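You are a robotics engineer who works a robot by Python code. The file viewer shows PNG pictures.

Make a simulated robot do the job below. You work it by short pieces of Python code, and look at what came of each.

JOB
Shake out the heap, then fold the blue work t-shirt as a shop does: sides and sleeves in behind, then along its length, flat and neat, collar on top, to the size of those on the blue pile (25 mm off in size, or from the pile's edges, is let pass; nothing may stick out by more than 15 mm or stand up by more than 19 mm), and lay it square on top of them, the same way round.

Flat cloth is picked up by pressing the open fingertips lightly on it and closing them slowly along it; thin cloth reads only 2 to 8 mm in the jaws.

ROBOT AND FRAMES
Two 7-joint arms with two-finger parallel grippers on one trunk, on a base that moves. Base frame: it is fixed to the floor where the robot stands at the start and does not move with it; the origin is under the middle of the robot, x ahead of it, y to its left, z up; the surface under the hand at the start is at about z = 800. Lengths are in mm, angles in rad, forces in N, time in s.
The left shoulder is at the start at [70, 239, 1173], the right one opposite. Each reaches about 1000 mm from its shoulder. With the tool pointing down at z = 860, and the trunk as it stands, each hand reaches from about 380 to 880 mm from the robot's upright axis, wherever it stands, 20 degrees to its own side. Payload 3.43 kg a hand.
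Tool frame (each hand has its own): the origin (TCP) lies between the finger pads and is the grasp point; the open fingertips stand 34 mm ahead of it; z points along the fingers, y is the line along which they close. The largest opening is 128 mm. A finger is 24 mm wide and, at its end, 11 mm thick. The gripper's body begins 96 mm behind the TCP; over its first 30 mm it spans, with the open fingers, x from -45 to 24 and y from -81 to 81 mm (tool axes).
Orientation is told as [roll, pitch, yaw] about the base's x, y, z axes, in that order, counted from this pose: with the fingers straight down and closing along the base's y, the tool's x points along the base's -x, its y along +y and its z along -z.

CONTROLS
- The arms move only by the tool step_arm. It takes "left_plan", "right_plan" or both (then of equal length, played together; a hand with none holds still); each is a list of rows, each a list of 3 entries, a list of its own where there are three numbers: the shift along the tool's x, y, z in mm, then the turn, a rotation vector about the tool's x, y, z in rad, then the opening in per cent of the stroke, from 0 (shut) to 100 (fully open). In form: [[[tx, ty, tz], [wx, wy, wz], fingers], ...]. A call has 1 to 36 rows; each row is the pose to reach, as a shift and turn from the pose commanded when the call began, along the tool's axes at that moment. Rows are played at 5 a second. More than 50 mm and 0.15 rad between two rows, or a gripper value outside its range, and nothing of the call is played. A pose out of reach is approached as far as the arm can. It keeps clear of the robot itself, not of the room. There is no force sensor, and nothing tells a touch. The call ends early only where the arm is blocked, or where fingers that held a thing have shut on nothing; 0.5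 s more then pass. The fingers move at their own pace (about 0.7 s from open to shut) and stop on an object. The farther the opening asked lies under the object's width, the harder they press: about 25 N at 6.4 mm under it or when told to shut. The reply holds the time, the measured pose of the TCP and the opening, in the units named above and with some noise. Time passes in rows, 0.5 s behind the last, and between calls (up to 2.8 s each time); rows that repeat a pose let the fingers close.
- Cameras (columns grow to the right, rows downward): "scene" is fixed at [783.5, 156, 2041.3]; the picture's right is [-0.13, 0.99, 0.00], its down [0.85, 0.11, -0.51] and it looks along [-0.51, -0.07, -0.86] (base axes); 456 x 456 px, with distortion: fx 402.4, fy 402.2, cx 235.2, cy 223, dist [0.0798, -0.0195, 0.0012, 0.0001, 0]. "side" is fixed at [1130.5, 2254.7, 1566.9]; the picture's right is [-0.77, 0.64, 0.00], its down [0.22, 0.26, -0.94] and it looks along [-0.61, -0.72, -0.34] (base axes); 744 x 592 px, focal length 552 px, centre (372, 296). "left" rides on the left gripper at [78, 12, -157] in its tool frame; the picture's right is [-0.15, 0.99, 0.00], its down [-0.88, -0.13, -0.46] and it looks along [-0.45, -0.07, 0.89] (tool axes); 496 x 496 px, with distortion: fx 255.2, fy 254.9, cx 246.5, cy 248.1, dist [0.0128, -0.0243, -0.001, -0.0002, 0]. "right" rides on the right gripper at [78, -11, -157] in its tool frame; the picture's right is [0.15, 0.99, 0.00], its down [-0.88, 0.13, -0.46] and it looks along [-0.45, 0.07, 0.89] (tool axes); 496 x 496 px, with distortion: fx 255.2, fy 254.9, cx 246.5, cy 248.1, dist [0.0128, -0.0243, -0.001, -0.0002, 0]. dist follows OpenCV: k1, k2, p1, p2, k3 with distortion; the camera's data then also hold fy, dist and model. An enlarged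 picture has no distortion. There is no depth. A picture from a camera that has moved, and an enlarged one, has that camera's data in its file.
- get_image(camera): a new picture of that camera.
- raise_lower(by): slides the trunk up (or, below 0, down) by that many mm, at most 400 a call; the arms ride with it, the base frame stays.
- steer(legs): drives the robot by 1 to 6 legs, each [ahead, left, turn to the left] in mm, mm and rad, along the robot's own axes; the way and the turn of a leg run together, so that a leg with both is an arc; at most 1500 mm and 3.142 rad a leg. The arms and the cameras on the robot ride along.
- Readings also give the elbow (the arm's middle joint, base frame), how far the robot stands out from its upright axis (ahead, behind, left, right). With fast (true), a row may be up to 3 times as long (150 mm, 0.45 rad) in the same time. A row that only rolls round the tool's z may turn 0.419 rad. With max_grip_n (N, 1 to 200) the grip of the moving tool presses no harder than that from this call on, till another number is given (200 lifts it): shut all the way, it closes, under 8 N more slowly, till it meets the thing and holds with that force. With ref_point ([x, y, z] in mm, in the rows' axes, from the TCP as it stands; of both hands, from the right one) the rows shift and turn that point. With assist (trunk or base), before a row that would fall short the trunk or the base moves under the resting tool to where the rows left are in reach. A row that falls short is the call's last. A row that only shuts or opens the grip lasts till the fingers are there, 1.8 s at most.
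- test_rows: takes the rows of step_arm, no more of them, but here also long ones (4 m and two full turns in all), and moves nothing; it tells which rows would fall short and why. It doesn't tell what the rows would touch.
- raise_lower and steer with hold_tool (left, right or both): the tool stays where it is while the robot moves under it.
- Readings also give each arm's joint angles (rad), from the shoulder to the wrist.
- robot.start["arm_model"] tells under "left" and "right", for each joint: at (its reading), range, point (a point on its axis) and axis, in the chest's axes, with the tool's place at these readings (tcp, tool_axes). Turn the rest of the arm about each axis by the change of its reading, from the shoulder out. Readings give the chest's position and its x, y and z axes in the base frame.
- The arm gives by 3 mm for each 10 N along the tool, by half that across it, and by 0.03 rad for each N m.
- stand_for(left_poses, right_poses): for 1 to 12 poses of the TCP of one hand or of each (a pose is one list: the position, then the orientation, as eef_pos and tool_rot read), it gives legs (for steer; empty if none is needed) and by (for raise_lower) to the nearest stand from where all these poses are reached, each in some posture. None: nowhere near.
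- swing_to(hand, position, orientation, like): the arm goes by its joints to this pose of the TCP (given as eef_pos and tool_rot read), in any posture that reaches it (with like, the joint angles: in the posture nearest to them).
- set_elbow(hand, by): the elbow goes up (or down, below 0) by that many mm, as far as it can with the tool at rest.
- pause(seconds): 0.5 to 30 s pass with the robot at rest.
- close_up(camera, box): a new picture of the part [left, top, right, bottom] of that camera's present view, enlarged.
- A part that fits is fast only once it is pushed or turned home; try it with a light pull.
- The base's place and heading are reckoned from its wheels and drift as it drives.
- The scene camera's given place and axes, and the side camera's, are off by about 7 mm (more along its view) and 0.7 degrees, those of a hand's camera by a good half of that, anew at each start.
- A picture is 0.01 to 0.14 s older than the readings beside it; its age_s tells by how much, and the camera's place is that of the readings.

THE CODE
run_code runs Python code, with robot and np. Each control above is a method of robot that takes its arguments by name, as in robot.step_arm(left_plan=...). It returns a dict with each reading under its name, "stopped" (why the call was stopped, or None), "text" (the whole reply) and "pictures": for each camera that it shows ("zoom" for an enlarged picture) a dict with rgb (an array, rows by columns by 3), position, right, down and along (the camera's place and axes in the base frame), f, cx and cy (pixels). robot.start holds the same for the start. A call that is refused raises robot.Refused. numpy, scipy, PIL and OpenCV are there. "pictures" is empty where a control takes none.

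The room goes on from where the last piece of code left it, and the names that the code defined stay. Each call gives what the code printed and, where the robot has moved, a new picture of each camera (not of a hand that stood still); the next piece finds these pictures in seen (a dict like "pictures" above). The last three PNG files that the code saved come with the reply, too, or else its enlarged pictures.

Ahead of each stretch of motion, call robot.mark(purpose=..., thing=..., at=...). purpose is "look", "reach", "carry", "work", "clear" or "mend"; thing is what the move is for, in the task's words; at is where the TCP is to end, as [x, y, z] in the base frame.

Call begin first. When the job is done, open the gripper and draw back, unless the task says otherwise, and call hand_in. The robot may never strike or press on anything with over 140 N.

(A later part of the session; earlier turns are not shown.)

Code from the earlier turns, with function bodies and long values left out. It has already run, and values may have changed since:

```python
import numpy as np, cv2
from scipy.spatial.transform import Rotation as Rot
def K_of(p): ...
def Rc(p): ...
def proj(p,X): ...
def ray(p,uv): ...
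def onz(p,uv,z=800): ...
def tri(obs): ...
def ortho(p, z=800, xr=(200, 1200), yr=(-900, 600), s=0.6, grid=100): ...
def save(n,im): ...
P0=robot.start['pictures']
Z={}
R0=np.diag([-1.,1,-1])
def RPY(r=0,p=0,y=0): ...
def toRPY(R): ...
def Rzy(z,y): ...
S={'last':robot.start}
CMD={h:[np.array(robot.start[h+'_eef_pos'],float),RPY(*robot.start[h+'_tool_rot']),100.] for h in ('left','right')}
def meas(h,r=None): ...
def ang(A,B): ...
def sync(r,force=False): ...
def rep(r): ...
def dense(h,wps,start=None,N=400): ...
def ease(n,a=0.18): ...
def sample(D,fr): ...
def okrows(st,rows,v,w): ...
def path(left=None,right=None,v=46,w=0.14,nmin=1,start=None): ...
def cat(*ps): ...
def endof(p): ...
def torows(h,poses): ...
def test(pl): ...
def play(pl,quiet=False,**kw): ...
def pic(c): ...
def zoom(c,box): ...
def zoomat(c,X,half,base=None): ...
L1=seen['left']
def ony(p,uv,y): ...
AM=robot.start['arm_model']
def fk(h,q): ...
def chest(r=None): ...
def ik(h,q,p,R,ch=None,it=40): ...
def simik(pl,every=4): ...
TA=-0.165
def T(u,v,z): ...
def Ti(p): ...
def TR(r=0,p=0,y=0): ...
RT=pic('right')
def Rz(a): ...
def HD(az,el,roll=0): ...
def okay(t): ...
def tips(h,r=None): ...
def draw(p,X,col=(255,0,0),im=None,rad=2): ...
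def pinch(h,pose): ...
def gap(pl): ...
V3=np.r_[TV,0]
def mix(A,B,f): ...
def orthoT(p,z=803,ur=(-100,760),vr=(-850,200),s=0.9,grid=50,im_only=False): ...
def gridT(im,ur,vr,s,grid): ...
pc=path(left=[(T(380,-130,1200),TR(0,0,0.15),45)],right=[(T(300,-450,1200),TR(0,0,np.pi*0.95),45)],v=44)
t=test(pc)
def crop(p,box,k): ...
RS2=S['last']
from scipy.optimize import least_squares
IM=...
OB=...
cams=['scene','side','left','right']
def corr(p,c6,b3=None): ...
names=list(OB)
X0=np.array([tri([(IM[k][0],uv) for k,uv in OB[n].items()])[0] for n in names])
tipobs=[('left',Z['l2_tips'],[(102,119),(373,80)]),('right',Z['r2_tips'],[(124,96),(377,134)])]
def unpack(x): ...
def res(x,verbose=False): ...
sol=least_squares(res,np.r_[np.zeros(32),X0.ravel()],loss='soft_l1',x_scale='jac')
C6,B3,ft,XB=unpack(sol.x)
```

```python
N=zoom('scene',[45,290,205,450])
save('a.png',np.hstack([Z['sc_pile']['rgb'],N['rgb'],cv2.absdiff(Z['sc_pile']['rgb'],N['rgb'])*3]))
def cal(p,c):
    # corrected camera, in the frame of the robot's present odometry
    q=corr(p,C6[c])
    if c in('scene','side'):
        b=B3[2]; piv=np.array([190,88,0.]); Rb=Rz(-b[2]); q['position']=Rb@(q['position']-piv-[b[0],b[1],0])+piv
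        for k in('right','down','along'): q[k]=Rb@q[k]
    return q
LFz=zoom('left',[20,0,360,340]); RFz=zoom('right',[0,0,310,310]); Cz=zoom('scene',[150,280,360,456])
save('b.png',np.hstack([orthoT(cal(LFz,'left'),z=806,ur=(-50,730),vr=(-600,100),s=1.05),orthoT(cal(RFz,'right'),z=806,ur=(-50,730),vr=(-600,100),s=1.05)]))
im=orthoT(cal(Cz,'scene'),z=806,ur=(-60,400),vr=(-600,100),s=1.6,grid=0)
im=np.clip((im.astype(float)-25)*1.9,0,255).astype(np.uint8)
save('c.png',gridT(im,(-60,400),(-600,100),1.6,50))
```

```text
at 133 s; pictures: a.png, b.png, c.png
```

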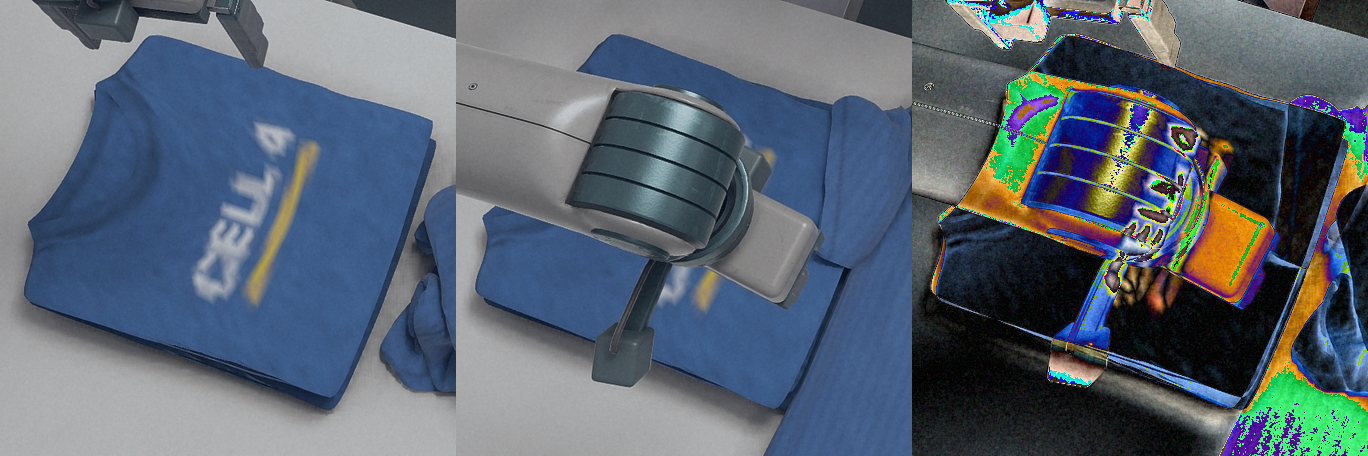

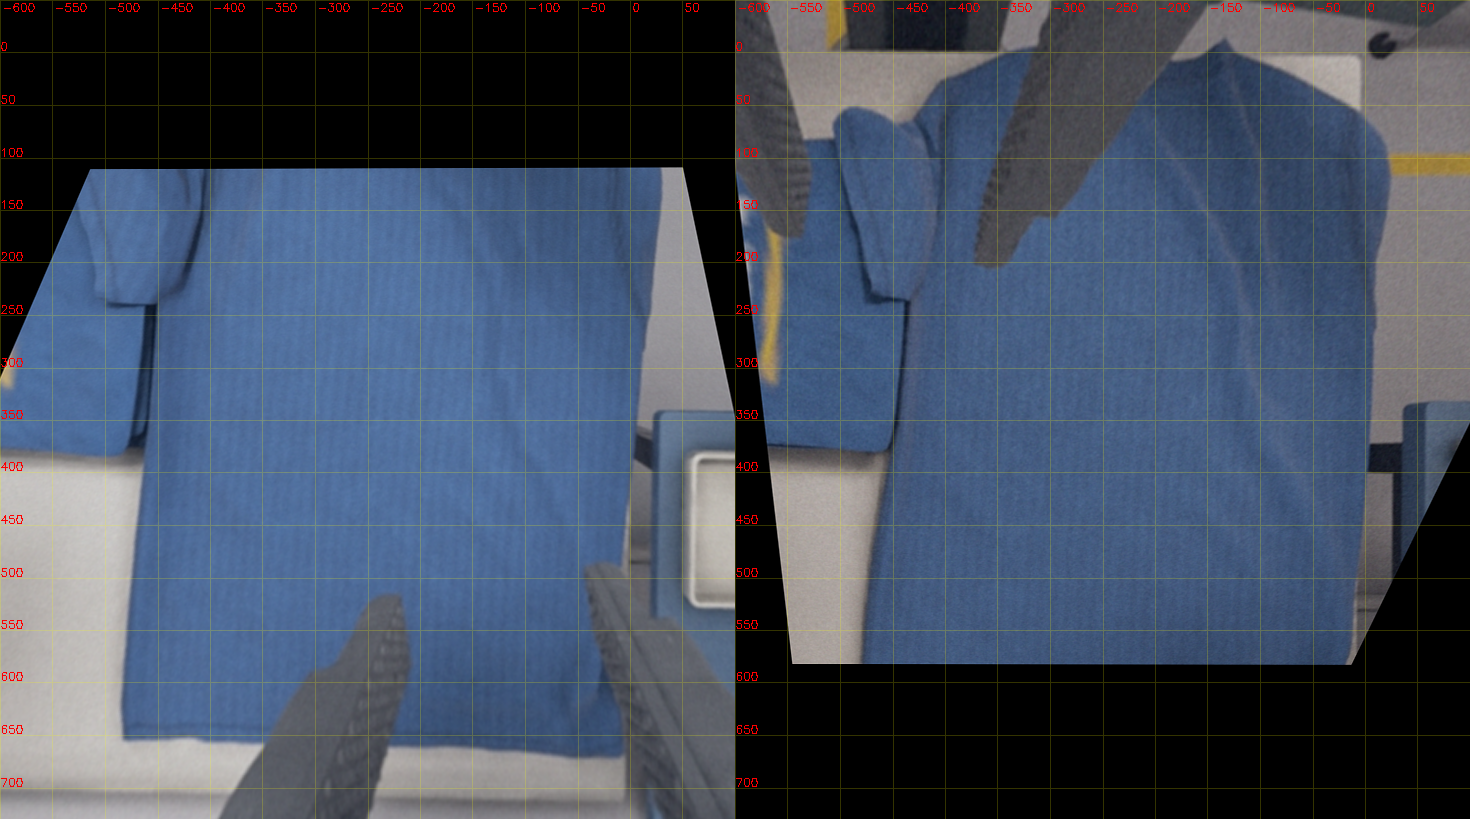

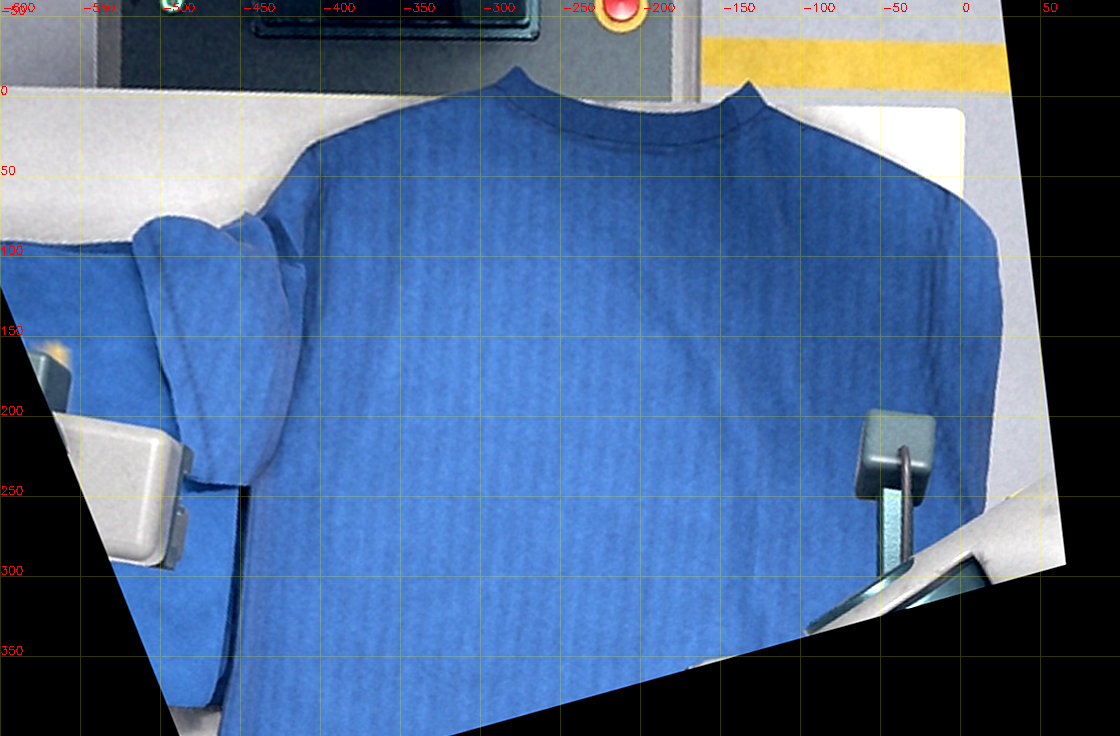

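```python
B=zoom('side',[95,290,205,377]); B2=zoom('side',[85,250,195,337]); R1=zoom('right',[205,175,300,270]); S1=zoom('scene',[160,305,240,385]); L2=zoom('left',[250,0,400,150])
def br(im,g=1.8,o=20): return np.clip((im.astype(float)-o)*g,0,255).astype(np.uint8)
save('a.png',br(B['rgb'])); save('b.png',br(B2['rgb'],1.5)); save('c.png',np.hstack([br(R1['rgb'])[:456],br(S1['rgb']),br(L2['rgb'],1.3)[:456]]))
```

```text
at 133 s; pictures: a.png, b.png, c.png
```

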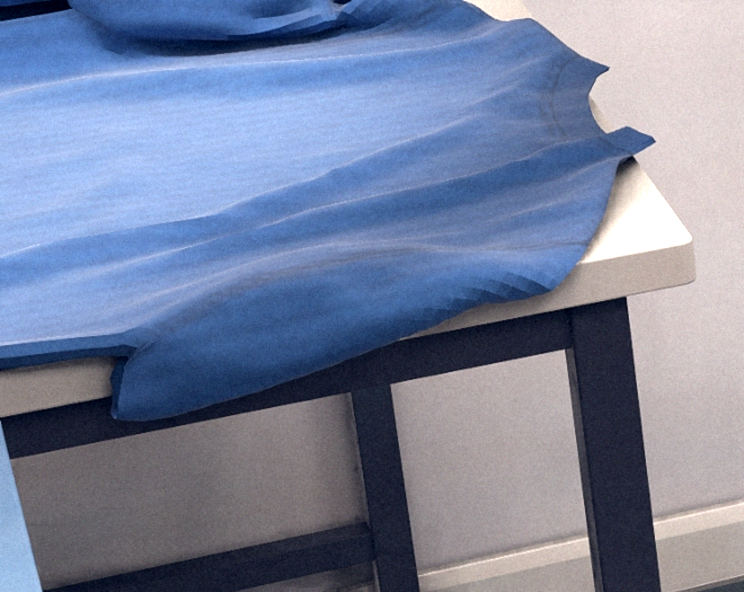

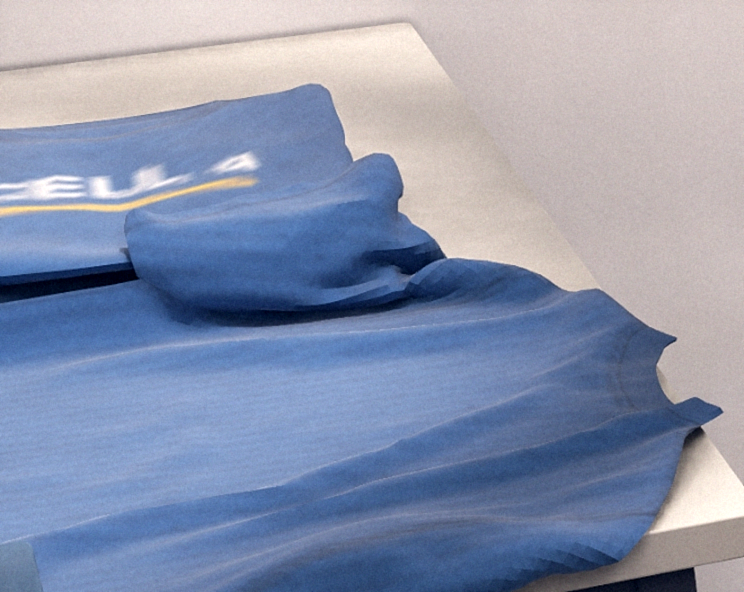

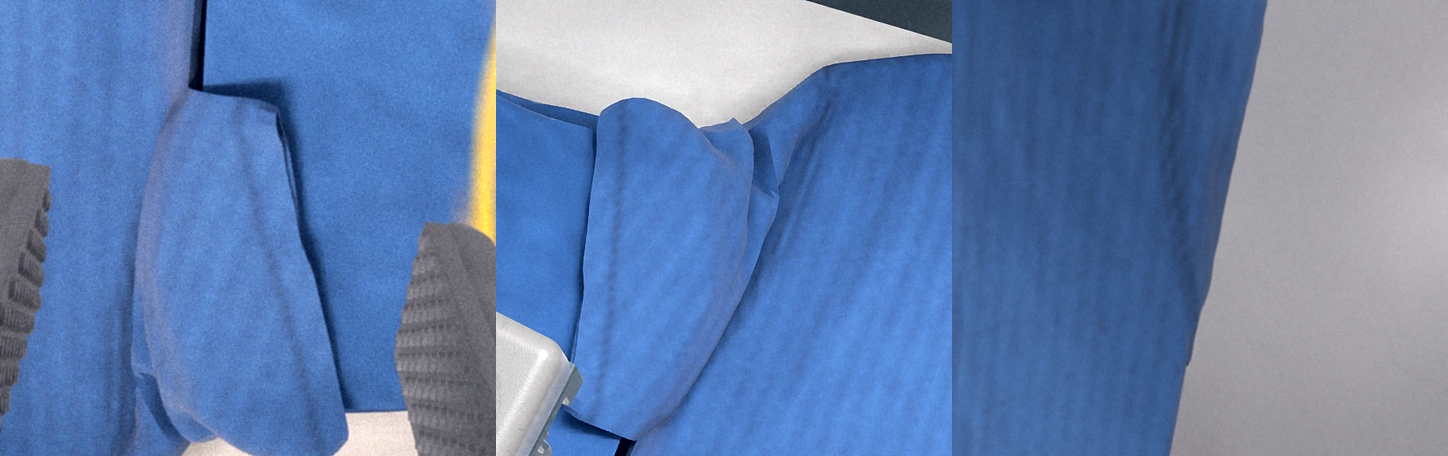

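```python
IM['sc2']=(N,'scene',None); IM['scz']=(Cz,'scene',None)
OB2={k:dict(v) for k,v in OB.items()}
OB2['Pfc']['sc2']=(23,296); OB2['Pnc']['sc2']=(152,35); OB2['PN2']['sc2']=(28,222); OB2['Y2']['sc2']=(247,306)
after={'r2','l2','sc2'}
# table near-edge points
SCe=zoom('scene',[20,230,180,330]); 
edge=[(P0['scene'],'scene',None,[(22,252.5),(100,275.5)][:0]),(Z['r2_pile'],'right',2,[(10,427.5),(480,434.5)]),(Z['r2_corner'],'right',2,[(240,279.5),(330,281)]),(Z['l0_corner'],'left',0,[(5,51.5),(120,56)])]
def res2(x,verbose=False):
    C6,B3,ft,X=unpack(x[:-4]); m=x[-4:-1]; ea=x[-1]; out=[]; pc=T(230,-620,850)
    for n,Xn in zip(names,X):
        for k,uv in OB2[n].items():
            p,c,b=IM[k]; Y=Xn
            if k in after and n[0] in 'PYA': Y=Rz(m[2])@(Xn-pc)+pc+[m[0],m[1],0]
            e=proj(corr(p,C6[c],B3[b]),Y)[0]-uv; d=np.linalg.norm(Y-p['position']); sig=max(1.5*p['f']/d,0.7)
            out+=list(e/sig)
            if verbose and np.linalg.norm(e/sig)>2: print(n,k,e)
    c0=X[names.index('TNL')]; c1=X[names.index('TFL')]; nu=np.array([np.cos(TA+ea),np.sin(TA+ea),0]); nv=np.array([-nu[1],nu[0],0])
    for p,c,b,uvs in edge:
        if uvs: out+=list((onz(corr(p,C6[c],B3[b]),uvs,c0[2])-c0)@nu/1.5)
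    out.append((c1-c0)@nv/1.5)
    for h,p,uvs in tipobs:
        pp,R=meas(h,RS2); o=RS2[h+'_opening']/2+ft[0]
        e=proj(corr(p,C6[h]),[pp+R@np.array([12,s*o,34+ft[1]]) for s in (-1,1)])-np.array(uvs); out+=list(e.ravel()/3)
    for c in cams:
        s=(5,0.008) if c in('scene','side') else (3,0.005); out+=list(C6[c][:3]/s[0])+list(C6[c][3:]/s[1])
    for b in (1,2): out+=list(B3[b]/[4,4,0.005])
    out+=list(ft/1.0); out+=[(c0[2]-800)/3,(c1[2]-c0[2])/0.3]+list(m/[5,5,0.03])
    return np.array(out)
sol=least_squares(res2,np.r_[np.zeros(32),X0.ravel(),np.zeros(4)],loss='soft_l1',x_scale='jac'); res2(sol.x,True)
C6,B3,ft,XB=unpack(sol.x[:-4])
np.set_printoptions(precision=4); print(C6,B3,ft,sol.x[-4:]); np.set_printoptions(precision=1)
for n,x in zip(names,XB): print(n,Ti(x))
def chest_at(u,v,hd,z):
    return (T(u,v,z), Rz(TA+hd))
def tryik(h,poses,ch,q0=None):
    q=np.array(S['last'][h+'_joint angles'] if q0 is None else q0)
    for p,R in poses:
        q,e,pts=ik(h,q,p,R,ch,it=120); print(h,Ti(p).round(),'err%.0f'%e,q.round(2).tolist(),'elb',Ti(pts[3]).round(),'wr',Ti(pts[5]).round())
    return q
qL=[2.18,0.87,-1.68,2.08,-1.05,1.69,-1.9]; qR=[2.04,0.73,-1.58,2.03,-1.12,1.68,-1.82]
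ch=chest_at(-125,-385,0.42,1225)
tryik('right',[(T(620,-35,837),TR(0,-0.5,0.1)),(T(615,-105,930),TR(0,-0.5,0.1)),(T(610,-185,845),TR(-0.3,-0.5,0.0))],ch,qR)
tryik('left',[(T(85,-18,836),TR(0,0.15,0)),(T(80,-75,900),TR(0,0.15,0)),(T(78,-130,850),TR(0.3,0.15,0))],ch,qL)
tryik('left',[(T(85,-18,836),TR(0,-0.15,np.pi)),(T(80,-75,900),TR(0,-0.15,np.pi)),(T(78,-130,850),TR(-0.3,-0.15,np.pi))],ch,qL[:6]+[1.2])
```

```text
Pfc sc2 [-1.6 -2.7]
Pfb sc [-5.3  1.1]
Pnb sc [ 1.4 -3.8]
Pnb r [-1.3 -4.6]
Y2 r [-3.8  0.6]
Y2 r2 [-1.3  3.9]
BT l2y [-4.8 -0. ]
BT sd0 [1.8 0.5]
{'scene': array([-1.6449, -2.2651, -4.0532,  0.0009,  0.0072,  0.0128]), 'side': array([ 1.0328,  1.7451,  1.1226, -0.0023,  0.0033,  0.0027]), 'left': array([-2.2683, -4.5684,  1.5436, -0.0002, -0.0007,  0.0024]), 'right': array([-1.0573,  0.0242, -2.68  ,  0.    , -0.0058, -0.0106])} {0: None, None: None, 1: array([ 2.6225,  0.1529, -0.0006]), 2: array([-0.0183,  1.5279,  0.0014])} [0.5131 0.082 ] [ 4.2175 -0.5776 -0.0376 -0.0077]
PN1 [ 158.6 -798.5  835.9]
PN2 [ 305.8 -798.1  835.5]
Pfc [ 366.9 -763.6  847.5]
Pnc [  98.2 -761.7  857.1]
Pfb [ 367.8 -447.   844.2]
Pnb [  94.4 -444.   840.4]
Y1 [ 157.3 -553.9  846.7]
Y2 [ 311.6 -552.3  853.6]
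A4 [ 153.7 -614.3  851.6]
TNL [ -1.7   5.6 800. ]
TFL [716.9   0.6 800. ]
BT [338.   11.8 845.5]
right [620. -35. 837.] err0 [1.41, -0.09, -1.89, 0.77, -1.98, 1.1, -1.75] elb [ 385. -344. 1148.] wr [ 507.  -46. 1044.]
right [ 615. -105.  930.] err0 [1.59, 0.16, -1.88, 1.23, -1.97, 1.23, -1.61] elb [ 439. -436. 1226.] wr [ 502. -116. 1137.]
right [ 610. -185.  845.] err0 [1.49, 0.1, -2.01, 1.13, -1.96, 1.43, -1.48] elb [ 428. -416. 1180.] wr [ 502. -115. 1043.]
left [ 85. -18. 836.] err0 [1.49, 0.88, -2.06, 2.41, -1.88, 1.31, -1.99] elb [ -22.  265. 1189.] wr [ 120.  -18. 1069.]
left [ 80. -75. 900.] err13 [1.58, 0.75, -1.96, 2.51, -1.74, 1.38, -1.76] elb [  33.  243. 1217.] wr [ 125.  -71. 1130.]
left [  78. -130.  850.] err0 [1.45, 0.3, -2.07, 2.49, -1.85, 1.6, -1.34] elb [ 173.  121. 1161.] wr [ 112. -200. 1073.]
left [ 85. -18. 836.] err0 [1.5, 0.88, -2.07, 2.41, -1.88, 1.31, 1.16] elb [ -22.  265. 1189.] wr [ 120.  -18. 1069.]
left [ 80. -75. 900.] err13 [1.58, 0.75, -1.97, 2.51, -1.74, 1.37, 1.38] elb [  34.  242. 1217.] wr [ 125.  -71. 1130.]
left [  78. -130.  850.] err0 [1.45, 0.3, -2.07, 2.49, -1.85, 1.6, 1.8] elb [ 173.  121. 1162.] wr [ 112. -200. 1073.]
at 133 s; pictures: 180_zoom.png
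```

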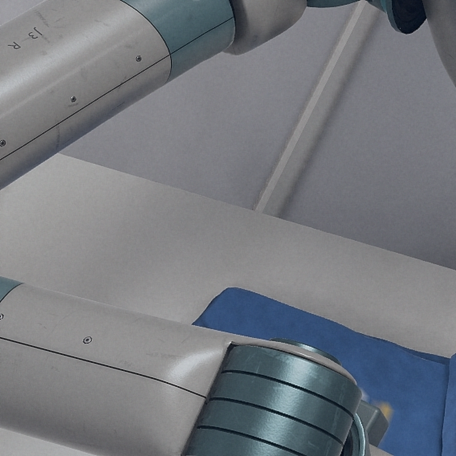

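```python
def VT(fwd=0,side=0,yaw=0,flip=False):
    "tool down, leaning so that it points ahead (fwd) and to the left (side); jaws close along v turned by yaw; flip: camera on the far side"
    R=Rz(TA+yaw)@Rot.from_rotvec([side,0,0]).as_matrix()@Rot.from_rotvec([0,-fwd,0]).as_matrix()@R0
    return R@Rz(np.pi) if flip else R
def legclear(u,v,hd):
    pts=np.array([[35,-75],[35,-25],[80,-75],[80,-25]])-[u,v]
    a=hd+np.arange(8)*np.pi/4; n=np.c_[np.cos(a),np.sin(a)]
    return ((pts@n.T).max(1)-297).min()
def shoulder(h,ch): return ch[0]+ch[1]@np.array(AM[h]['point'][1])
def margin(ps,ch):
    m=1e9
    for h in ps:
        for p,R in ps[h]:
            d=np.linalg.norm(p-236*R[:,2]-shoulder(h,ch)); m=min(m,d-305,762-d)
    return m
def search(ps,hds,us=np.arange(-260,-60,10),vs=np.arange(-520,-330,10),zs=np.arange(1170,1430,20),top=6):
    out=[]
    for hd in hds:
        for u in us:
            for v in vs:
                if legclear(u,v,hd)<25: continue
                for z in zs: out.append((margin(ps,chest_at(u,v,hd,z)),u,v,round(hd,2),z))
    out.sort(reverse=True); return out
psL={'right':[(T(625,-35,836),VT(0.55,0,0,True)),(T(610,-185,845),VT(0.55,-0.3,0,True))],
     'left':[(T(85,-18,836),VT(-0.35)),(T(80,-75,905),VT(-0.35)),(T(78,-130,850),VT(-0.35,-0.3))]}
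o=search(psL,[0.2,0.3,0.4,0.5,0.6])
for hd in [0.2,0.3,0.4,0.5,0.6]: print([x for x in o if x[3]==hd][:2], [x for x in o if x[3]==hd and x[4]==1270][:1])
```

```text
[(np.float64(-7.154455829788844), np.int64(-150), np.int64(-340), 0.2, np.int64(1170)), (np.float64(-7.609521829865685), np.int64(-150), np.int64(-340), 0.2, np.int64(1190))] [(np.float64(-21.086330753029415), np.int64(-120), np.int64(-360), 0.2, np.int64(1270))]
[(np.float64(12.785616030649066), np.int64(-150), np.int64(-350), 0.3, np.int64(1170)), (np.float64(12.73936188315588), np.int64(-160), np.int64(-340), 0.3, np.int64(1170))] [(np.float64(3.5972282639558557), np.int64(-100), np.int64(-370), 0.3, np.int64(1270))]
[(np.float64(36.83734438731949), np.int64(-150), np.int64(-350), 0.4, np.int64(1170)), (np.float64(33.71367141970961), np.int64(-140), np.int64(-360), 0.4, np.int64(1170))] [(np.float64(25.64449828240197), np.int64(-100), np.int64(-370), 0.4, np.int64(1270))]
[(np.float64(58.26451483301645), np.int64(-140), np.int64(-360), 0.5, np.int64(1170)), (np.float64(56.73243925327313), np.int64(-140), np.int64(-360), 0.5, np.int64(1190))] [(np.float64(46.9727616031098), np.int64(-110), np.int64(-370), 0.5, np.int64(1270))]
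[(np.float64(77.9698395843235), np.int64(-140), np.int64(-370), 0.6, np.int64(1170)), (np.float64(75.93485678367404), np.int64(-130), np.int64(-380), 0.6, np.int64(1170))] [(np.float64(69.17483836907115), np.int64(-100), np.int64(-380), 0.6, np.int64(1270))]
at 133 s; pictures: none, as the robot has not moved
```

```python
def goto_base(u,v,hd):
    x,y,th=S['last']['robot x, y, heading']; tgt=T(u,v,0)[:2]-np.array([x,y]); dth=TA+hd-th
    # arc: displacement = Rz(th+dth/2)*leg*sinc
    k=np.sinc(dth/2/np.pi); leg=(Rz(-(th+dth/2))[:2,:2]@tgt)/k
    r=robot.steer(legs=[[float(leg[0]),float(leg[1]),float(dth)]]); sync(r,True)
    print('base',Ti(r['robot x, y, heading'][:2]+[0] if isinstance(r['robot x, y, heading'],list) else np.r_[r['robot x, y, heading'][:2],0]),r['robot x, y, heading'][2]-TA,r['stopped']); return r
print(legclear(-125,-388,0.58),legclear(-150,-393,0.3))
robot.mark(purpose='reach',thing='left side of the blue work t-shirt',at=T(85,-20,930).tolist())
r=goto_base(-125,-388,0.58); rep(r)
RRg=VT(0.45,0,0.0,True); RLg=VT(-0.25)
pl=path(left=[(T(110,-10,1000),RLg,40),(T(100,-15,925),RLg,40)],right=[(T(545,-60,1000),RRg,36),(T(580,-45,915),RRg,36)],v=44)
t=test(pl); simik(pl,5)
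if okay(t): r=play(pl)
```

```text
42.05380947869935 70.58128711750766
base [-124.6 -385.1    0. ] 0.6 None
t 134.8 stopped None
  left [ 639.4  574.2 1200. ] [0.0, 0.0, 0.59] open 58.6 q [2.13, 0.81, -1.91, 1.86, -1.19, 1.55, -2.01] elb [331.0, 719.0, 1433.0]
  right [ 701.1  250.3 1200.2] [0.0, 0.0, -2.86] open 56.7 q [1.89, 0.43, -1.49, 1.99, -1.22, 1.64, 1.74] elb [816.0, -66.0, 1403.0]
n 12 every row is in reach
left 0 err0 [2.12, 0.81, -1.91, 1.89, -1.19, 1.54, -2.02] elb [ 336.  719. 1431.] wr [ 634.  560. 1427.]
left 5 err0 [1.96, 0.7, -1.93, 2.2, -1.26, 1.41, -2.07] elb [ 394.  708. 1393.] wr [ 600.  452. 1314.]
left 10 err0 [1.7, 0.6, -2.07, 2.24, -1.53, 1.31, -2.16] elb [ 449.  693. 1305.] wr [ 585.  415. 1170.]
left 11 err0 [1.67, 0.59, -2.08, 2.23, -1.57, 1.29, -2.16] elb [ 451.  693. 1294.] wr [ 584.  415. 1154.]
right 0 err0 [1.88, 0.43, -1.51, 1.95, -1.27, 1.64, 1.72] elb [ 818.  -66. 1396.] wr [ 715.  254. 1429.]
right 5 err0 [1.74, 0.38, -1.72, 1.66, -1.7, 1.54, 1.71] elb [ 829.  -40. 1339.] wr [ 820.  297. 1312.]
right 10 err0 [1.52, 0.25, -1.86, 1.29, -1.99, 1.33, 1.76] elb [ 822.   15. 1245.] wr [ 887.  332. 1146.]
right 11 err0 [1.5, 0.24, -1.87, 1.24, -2.01, 1.3, 1.75] elb [ 820.   20. 1232.] wr [ 894.  333. 1128.]
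t 137.7 stopped None
  left [526.7 425.2 924.6] [-0.0, 0.25, -0.17] open 52.7 q [1.66, 0.6, -2.07, 2.24, -1.58, 1.3, -2.14] elb [449.0, 694.0, 1292.0]
  right [995.7 316.6 915.1] [0.0, 0.45, 2.98] open 47.7 q [1.51, 0.25, -1.87, 1.26, -2.0, 1.3, 1.76] elb [821.0, 17.0, 1237.0]
at 138 s; pictures: scene, right, left, side
```

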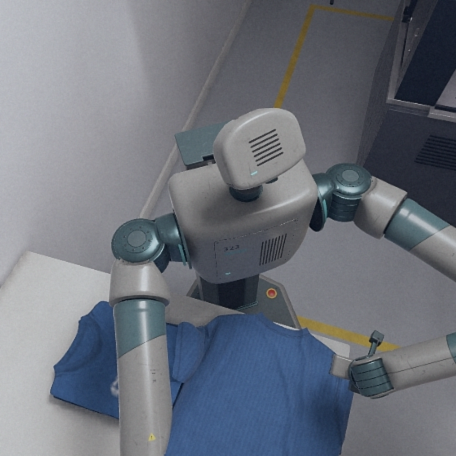

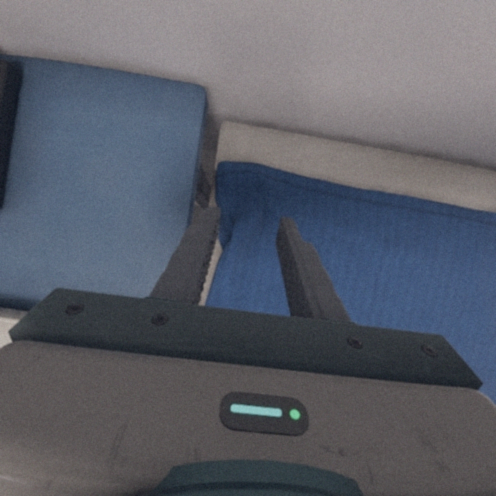

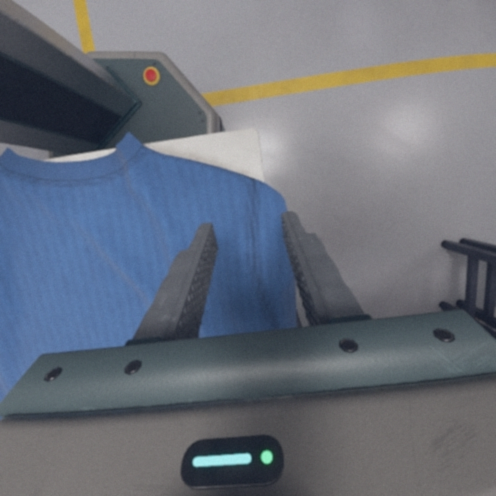

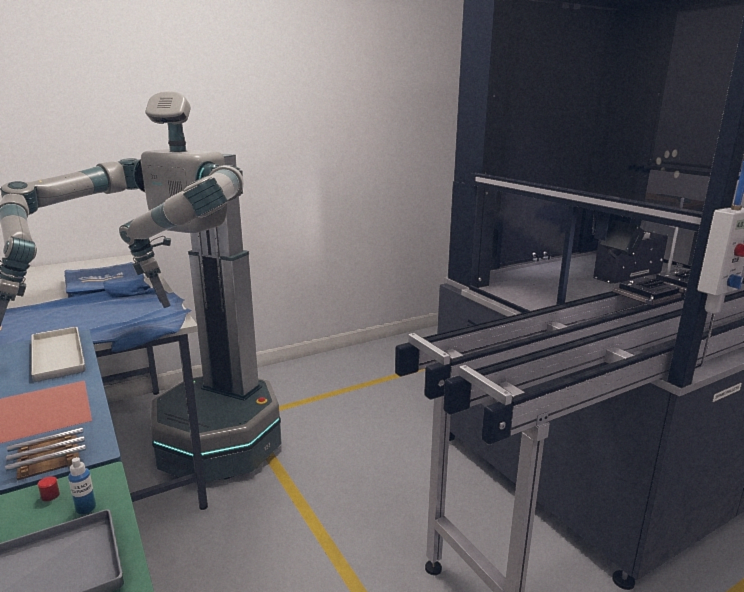

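```python
def hc(c,box=None): return corr(zoom(c,box) if box else pic(c),C6[c])
A=hc('left',[60,80,340,360]); B=hc('right',[130,90,370,330])
a=orthoT(A,z=803,ur=(-40,220),vr=(-230,70),s=2.4,grid=20); b=orthoT(B,z=803,ur=(480,740),vr=(-200,100),s=2.4,grid=20)
save('a.png',np.hstack([a,b]))
```

```text
at 138 s; pictures: a.png
```

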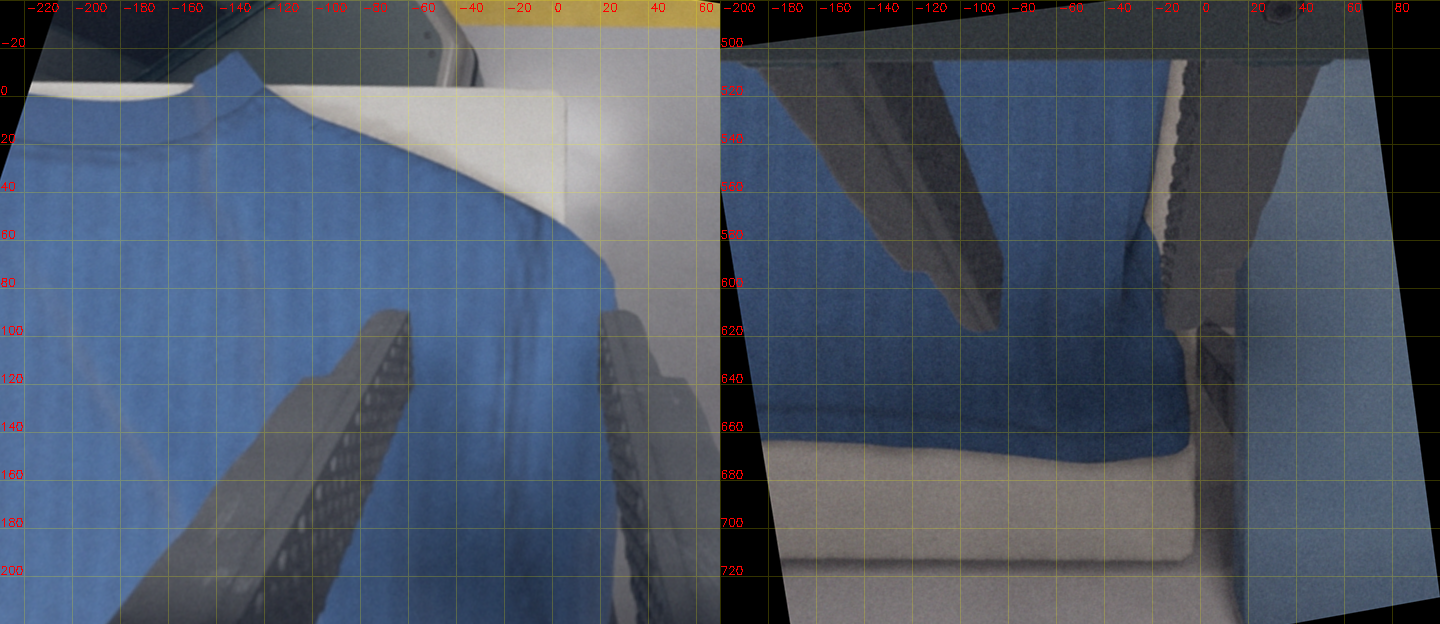

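```python
def tp(tip,R,o_mm=0,ref=0):
    "TCP such that the tip of the finger on side ref (+1: +v, -1: -v, 0: middle) has its inner face at tip"
    y=R[:,1]*np.sign(R[:,1]@V3)
    return np.array(tip)-34*R[:,2]-ref*y*o_mm/2
pc_=lambda mm: mm/128*100
RRg=VT(0.4,0,-0.06,True); RLg=VT(0,-0.5,-0.06)
zr=802+12*np.sin(0.4)
GR=tp(T(624,-48,zr),RRg,34,-1); GL=tp(T(97,-10,809),RLg,48,-1)
pl=path(left=[(GL+[0,0,35],RLg,pc_(48)),(GL,RLg,pc_(48))],right=[(GR+[0,0,30],RRg,pc_(34)),(GR,RRg,pc_(34))],v=30,w=0.12)
t=test(pl); simik(pl,5)
if okay(t):
    robot.mark(purpose='reach',thing='left side of the blue work t-shirt',at=GL.tolist())
    r=play(pl)
    for h in CMD: print(h,meas(h)[0]-CMD[h][0])
    A=hc('left',[170,160,330,320]); B=hc('right',[170,160,330,320]); C=zoom('side',[115,280,215,360])
    save('a.png',np.hstack([br(A['rgb'],1.4),br(B['rgb'])])); save('b.png',br(C['rgb']))
```

```text
n 7 every row is in reach
left 0 err0 [1.66, 0.66, -2.06, 2.23, -1.57, 1.26, -2.23] elb [ 428.  710. 1287.] wr [ 581.  439. 1154.]
left 5 err0 [1.41, 0.94, -2.0, 2.0, -1.37, 0.94, -2.92] elb [ 315.  753. 1216.] wr [ 558.  577. 1059.]
left 6 err0 [1.37, 0.92, -2.0, 1.96, -1.39, 0.91, -2.94] elb [ 320.  750. 1202.] wr [ 558.  577. 1034.]
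right 0 err0 [1.49, 0.23, -1.87, 1.19, -1.99, 1.28, 1.72] elb [ 819.   26. 1228.] wr [ 904.  336. 1122.]
right 5 err0 [1.38, 0.13, -1.86, 0.89, -1.96, 1.19, 1.6] elb [ 799.   62. 1183.] wr [ 939.  346. 1065.]
right 6 err0 [1.37, 0.12, -1.86, 0.87, -1.96, 1.18, 1.6] elb [ 797.   64. 1176.] wr [ 939.  346. 1055.]
t 139.8 stopped None
  left [532.2 467.5 826.7] [-0.5, -0.0, -0.22] open 49.6 q [1.37, 0.92, -2.01, 1.98, -1.4, 0.9, -2.94] elb [316.0, 750.0, 1204.0]
  right [1029.1  326.1  838.3] [0.0, 0.4, 2.91] open 32.5 q [1.37, 0.13, -1.86, 0.9, -1.96, 1.18, 1.61] elb [798.0, 60.0, 1179.0]
left [-0.2  0.9 -0.6]
right [0.6 0.4 0.3]
at 140 s; pictures: scene, right, left, side, a.png, b.png
```

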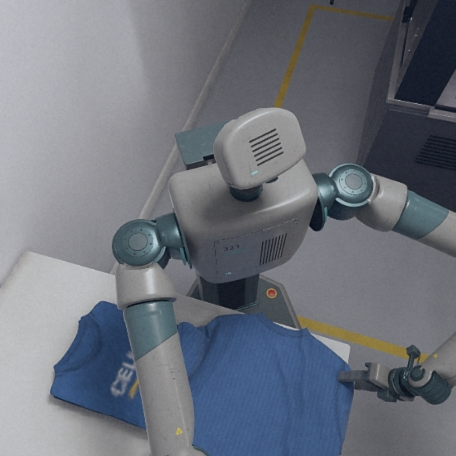

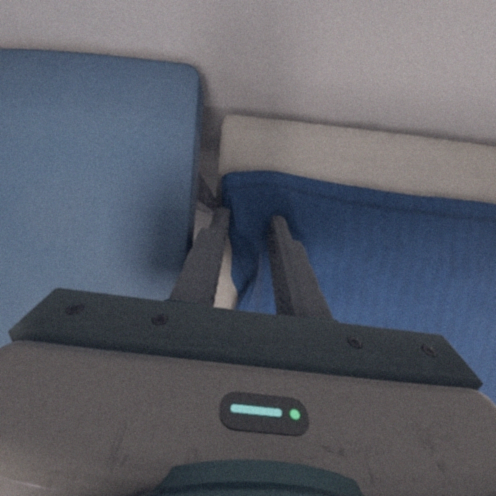

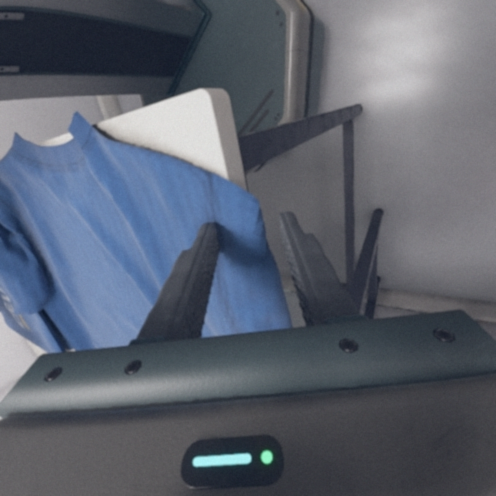

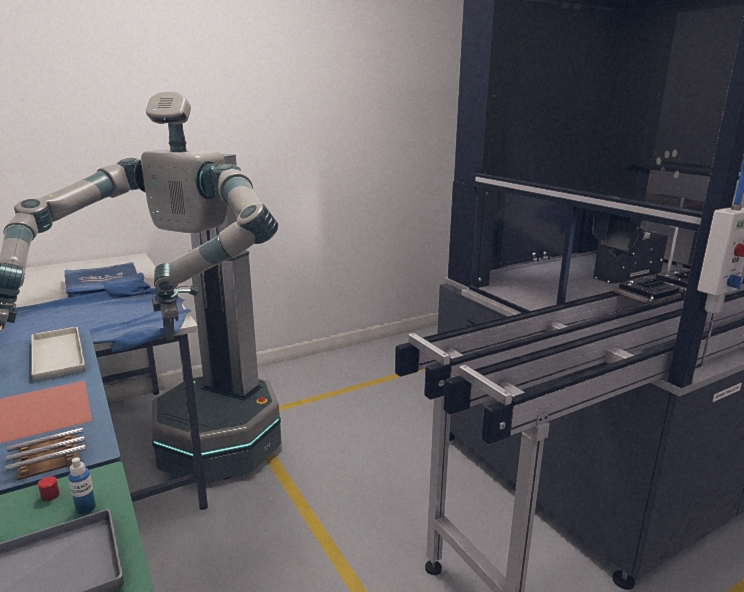

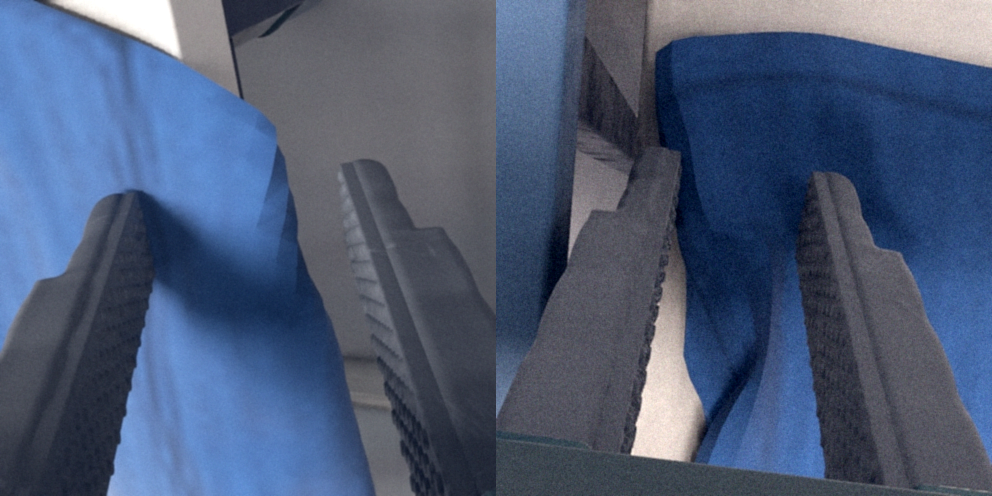

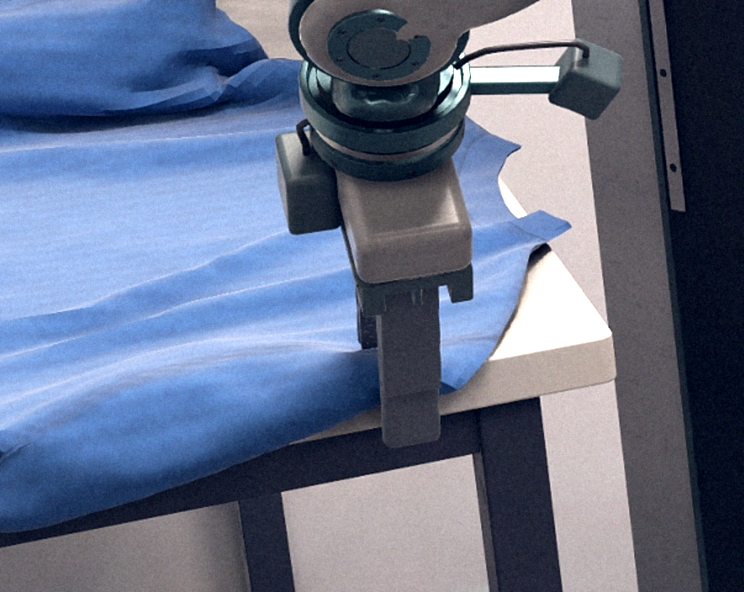

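```python
L=[];Rr=[]
for (ol,tl,zl),orr in zip([(41,-0.5,809),(33,-0.46,809.5),(25,-0.4,809.5),(18,-0.34,809),(13,-0.3,809)],[34,29,24,18,13]):
    R_=VT(0,tl,-0.06); L.append((tp(T(97,-10,zl),R_,ol,-1),R_,pc_(ol)))
    Rr.append((tp(T(624,-47,zr-2.0),RRg,orr,-1),RRg,pc_(orr)))
L.append((L[-1][0],L[-1][1],0)); Rr.append((Rr[-1][0],Rr[-1][1],0))
r=play({'left':L,'right':Rr})
for h in CMD: print(h,meas(h)[0]-CMD[h][0])
A=hc('left',[170,160,330,320]); B=hc('right',[170,160,330,320])
save('a.png',np.hstack([br(A['rgb'],1.4),br(B['rgb'])]))
```

```text
t 146.3 stopped None
  left [527.7 446.5 839.6] [-0.3, -0.0, -0.22] open 5.0 q [1.46, 0.86, -2.08, 2.15, -1.72, 0.93, -2.53] elb [347.0, 743.0, 1223.0]
  right [1027.3  317.5  837.8] [0.0, 0.4, 2.92] open 4.0 q [1.37, 0.16, -1.86, 0.94, -1.98, 1.18, 1.63] elb [802.0, 49.0, 1180.0]
left [0.  0.4 0. ]
right [1.  1.1 1.8]
at 146 s; pictures: scene, right, left, side, a.png
```

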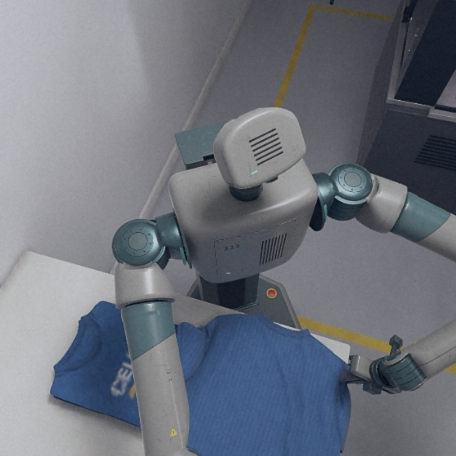

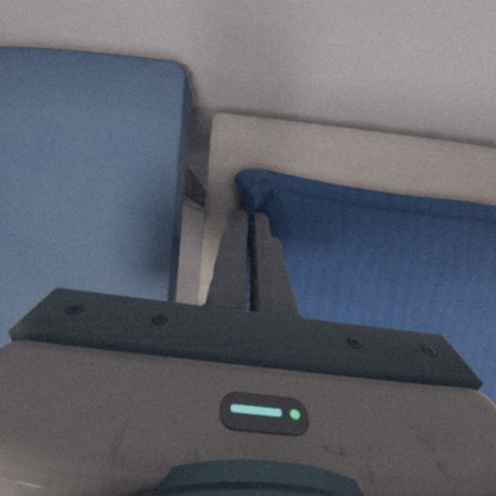

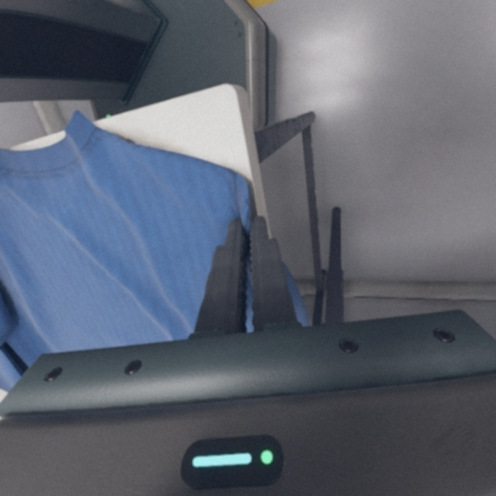

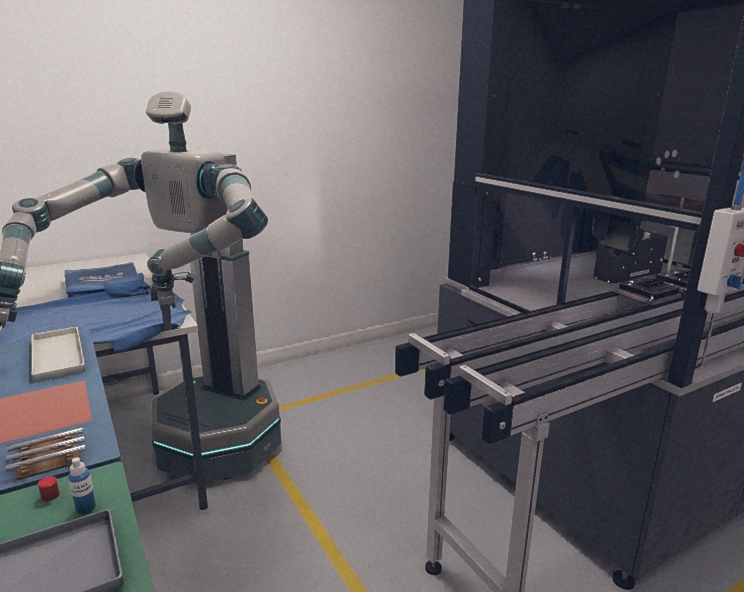

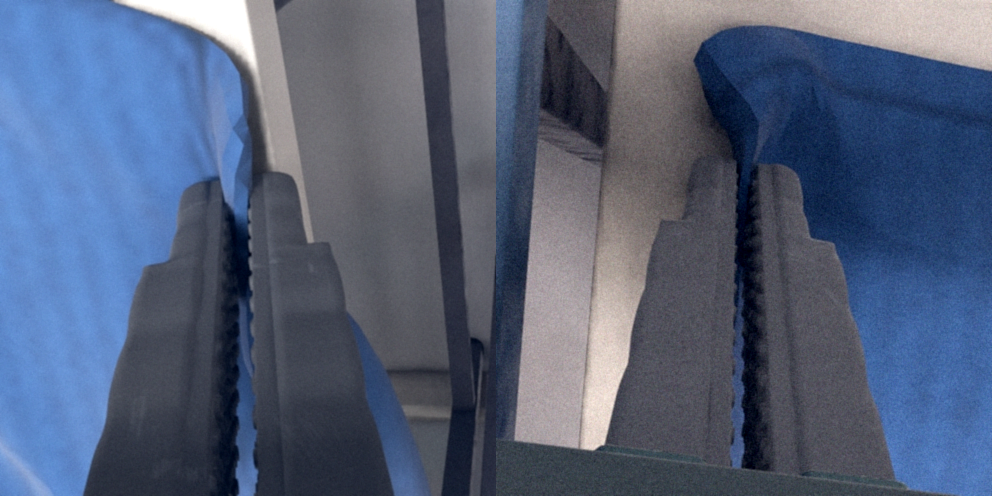

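```python
def WL(u,v,z,side,fwd=0): R_=VT(fwd,side,-0.06); return (tp(T(u,v,z),R_),R_,0)
def WR(u,v,z,side,fwd=0.4): R_=VT(fwd,side,-0.06,True); return (tp(T(u,v,z),R_),R_,0)
pl=path(left=[WL(94,-32,845,-0.2),WL(90,-76,872,0.0),WL(88,-100,868,0.15)],right=[WR(625,-64,838,0.0),WR(625,-106,860,0.05),WR(624,-128,856,0.17)],v=22,w=0.1)
t=test(pl)
if okay(t):
    robot.mark(purpose='work',thing='fold the left side of the t-shirt in',at=T(88,-140,850).tolist())
    r=play(pl)
    C=zoom('side',[0,250,210,400]); save('b.png',br(C['rgb'],1.5))
```

```text
n 9 every row is in reach
t 149.5 stopped None
  left [499.2 338.5 901.3] [0.15, -0.0, -0.22] open 5.0 q [1.5, 0.36, -2.05, 2.5, -2.03, 1.48, -1.58] elb [524.0, 625.0, 1230.0]
  right [1010.9  224.5  886.7] [-0.18, 0.4, 2.85] open 4.0 q [1.45, 0.52, -1.84, 1.49, -2.12, 1.15, 1.86] elb [833.0, -101.0, 1218.0]
at 150 s; pictures: scene, right, left, side, b.png
```

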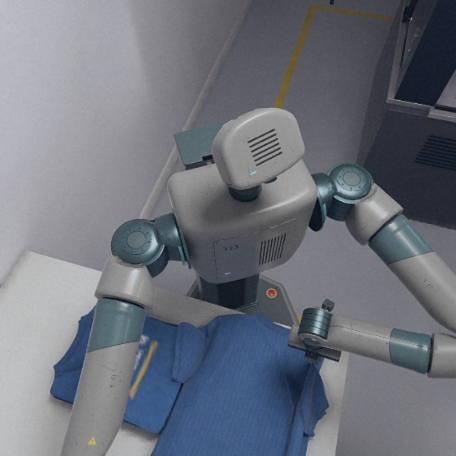

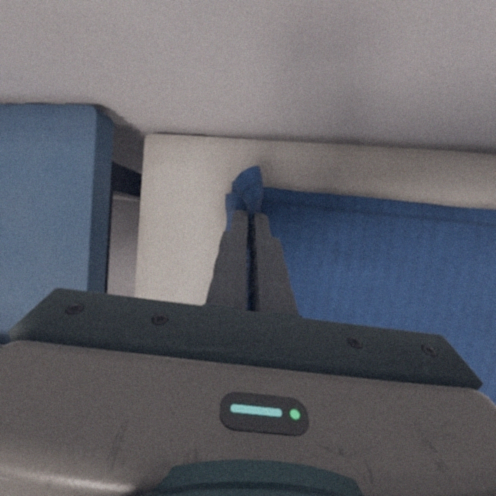

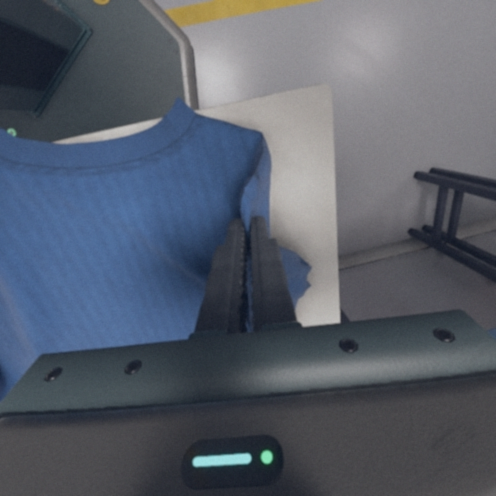

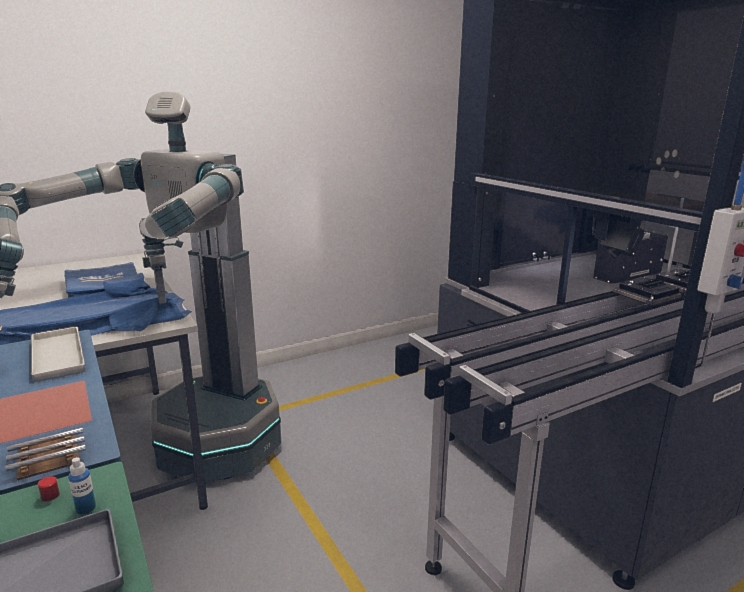

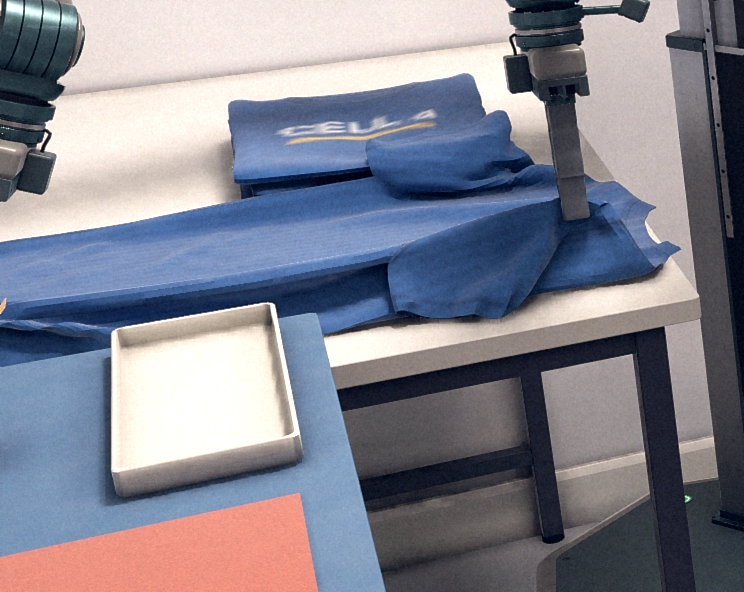

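```python
Cz=zoom('scene',[220,296,380,456]); C=zoom('side',[20,280,190,380])
save('a.png',cv2.resize(br(Cz['rgb']),None,fx=1.6,fy=1.6,interpolation=cv2.INTER_CUBIC)); save('b.png',br(C['rgb'],1.5))
```

```text
at 150 s; pictures: a.png, b.png
```

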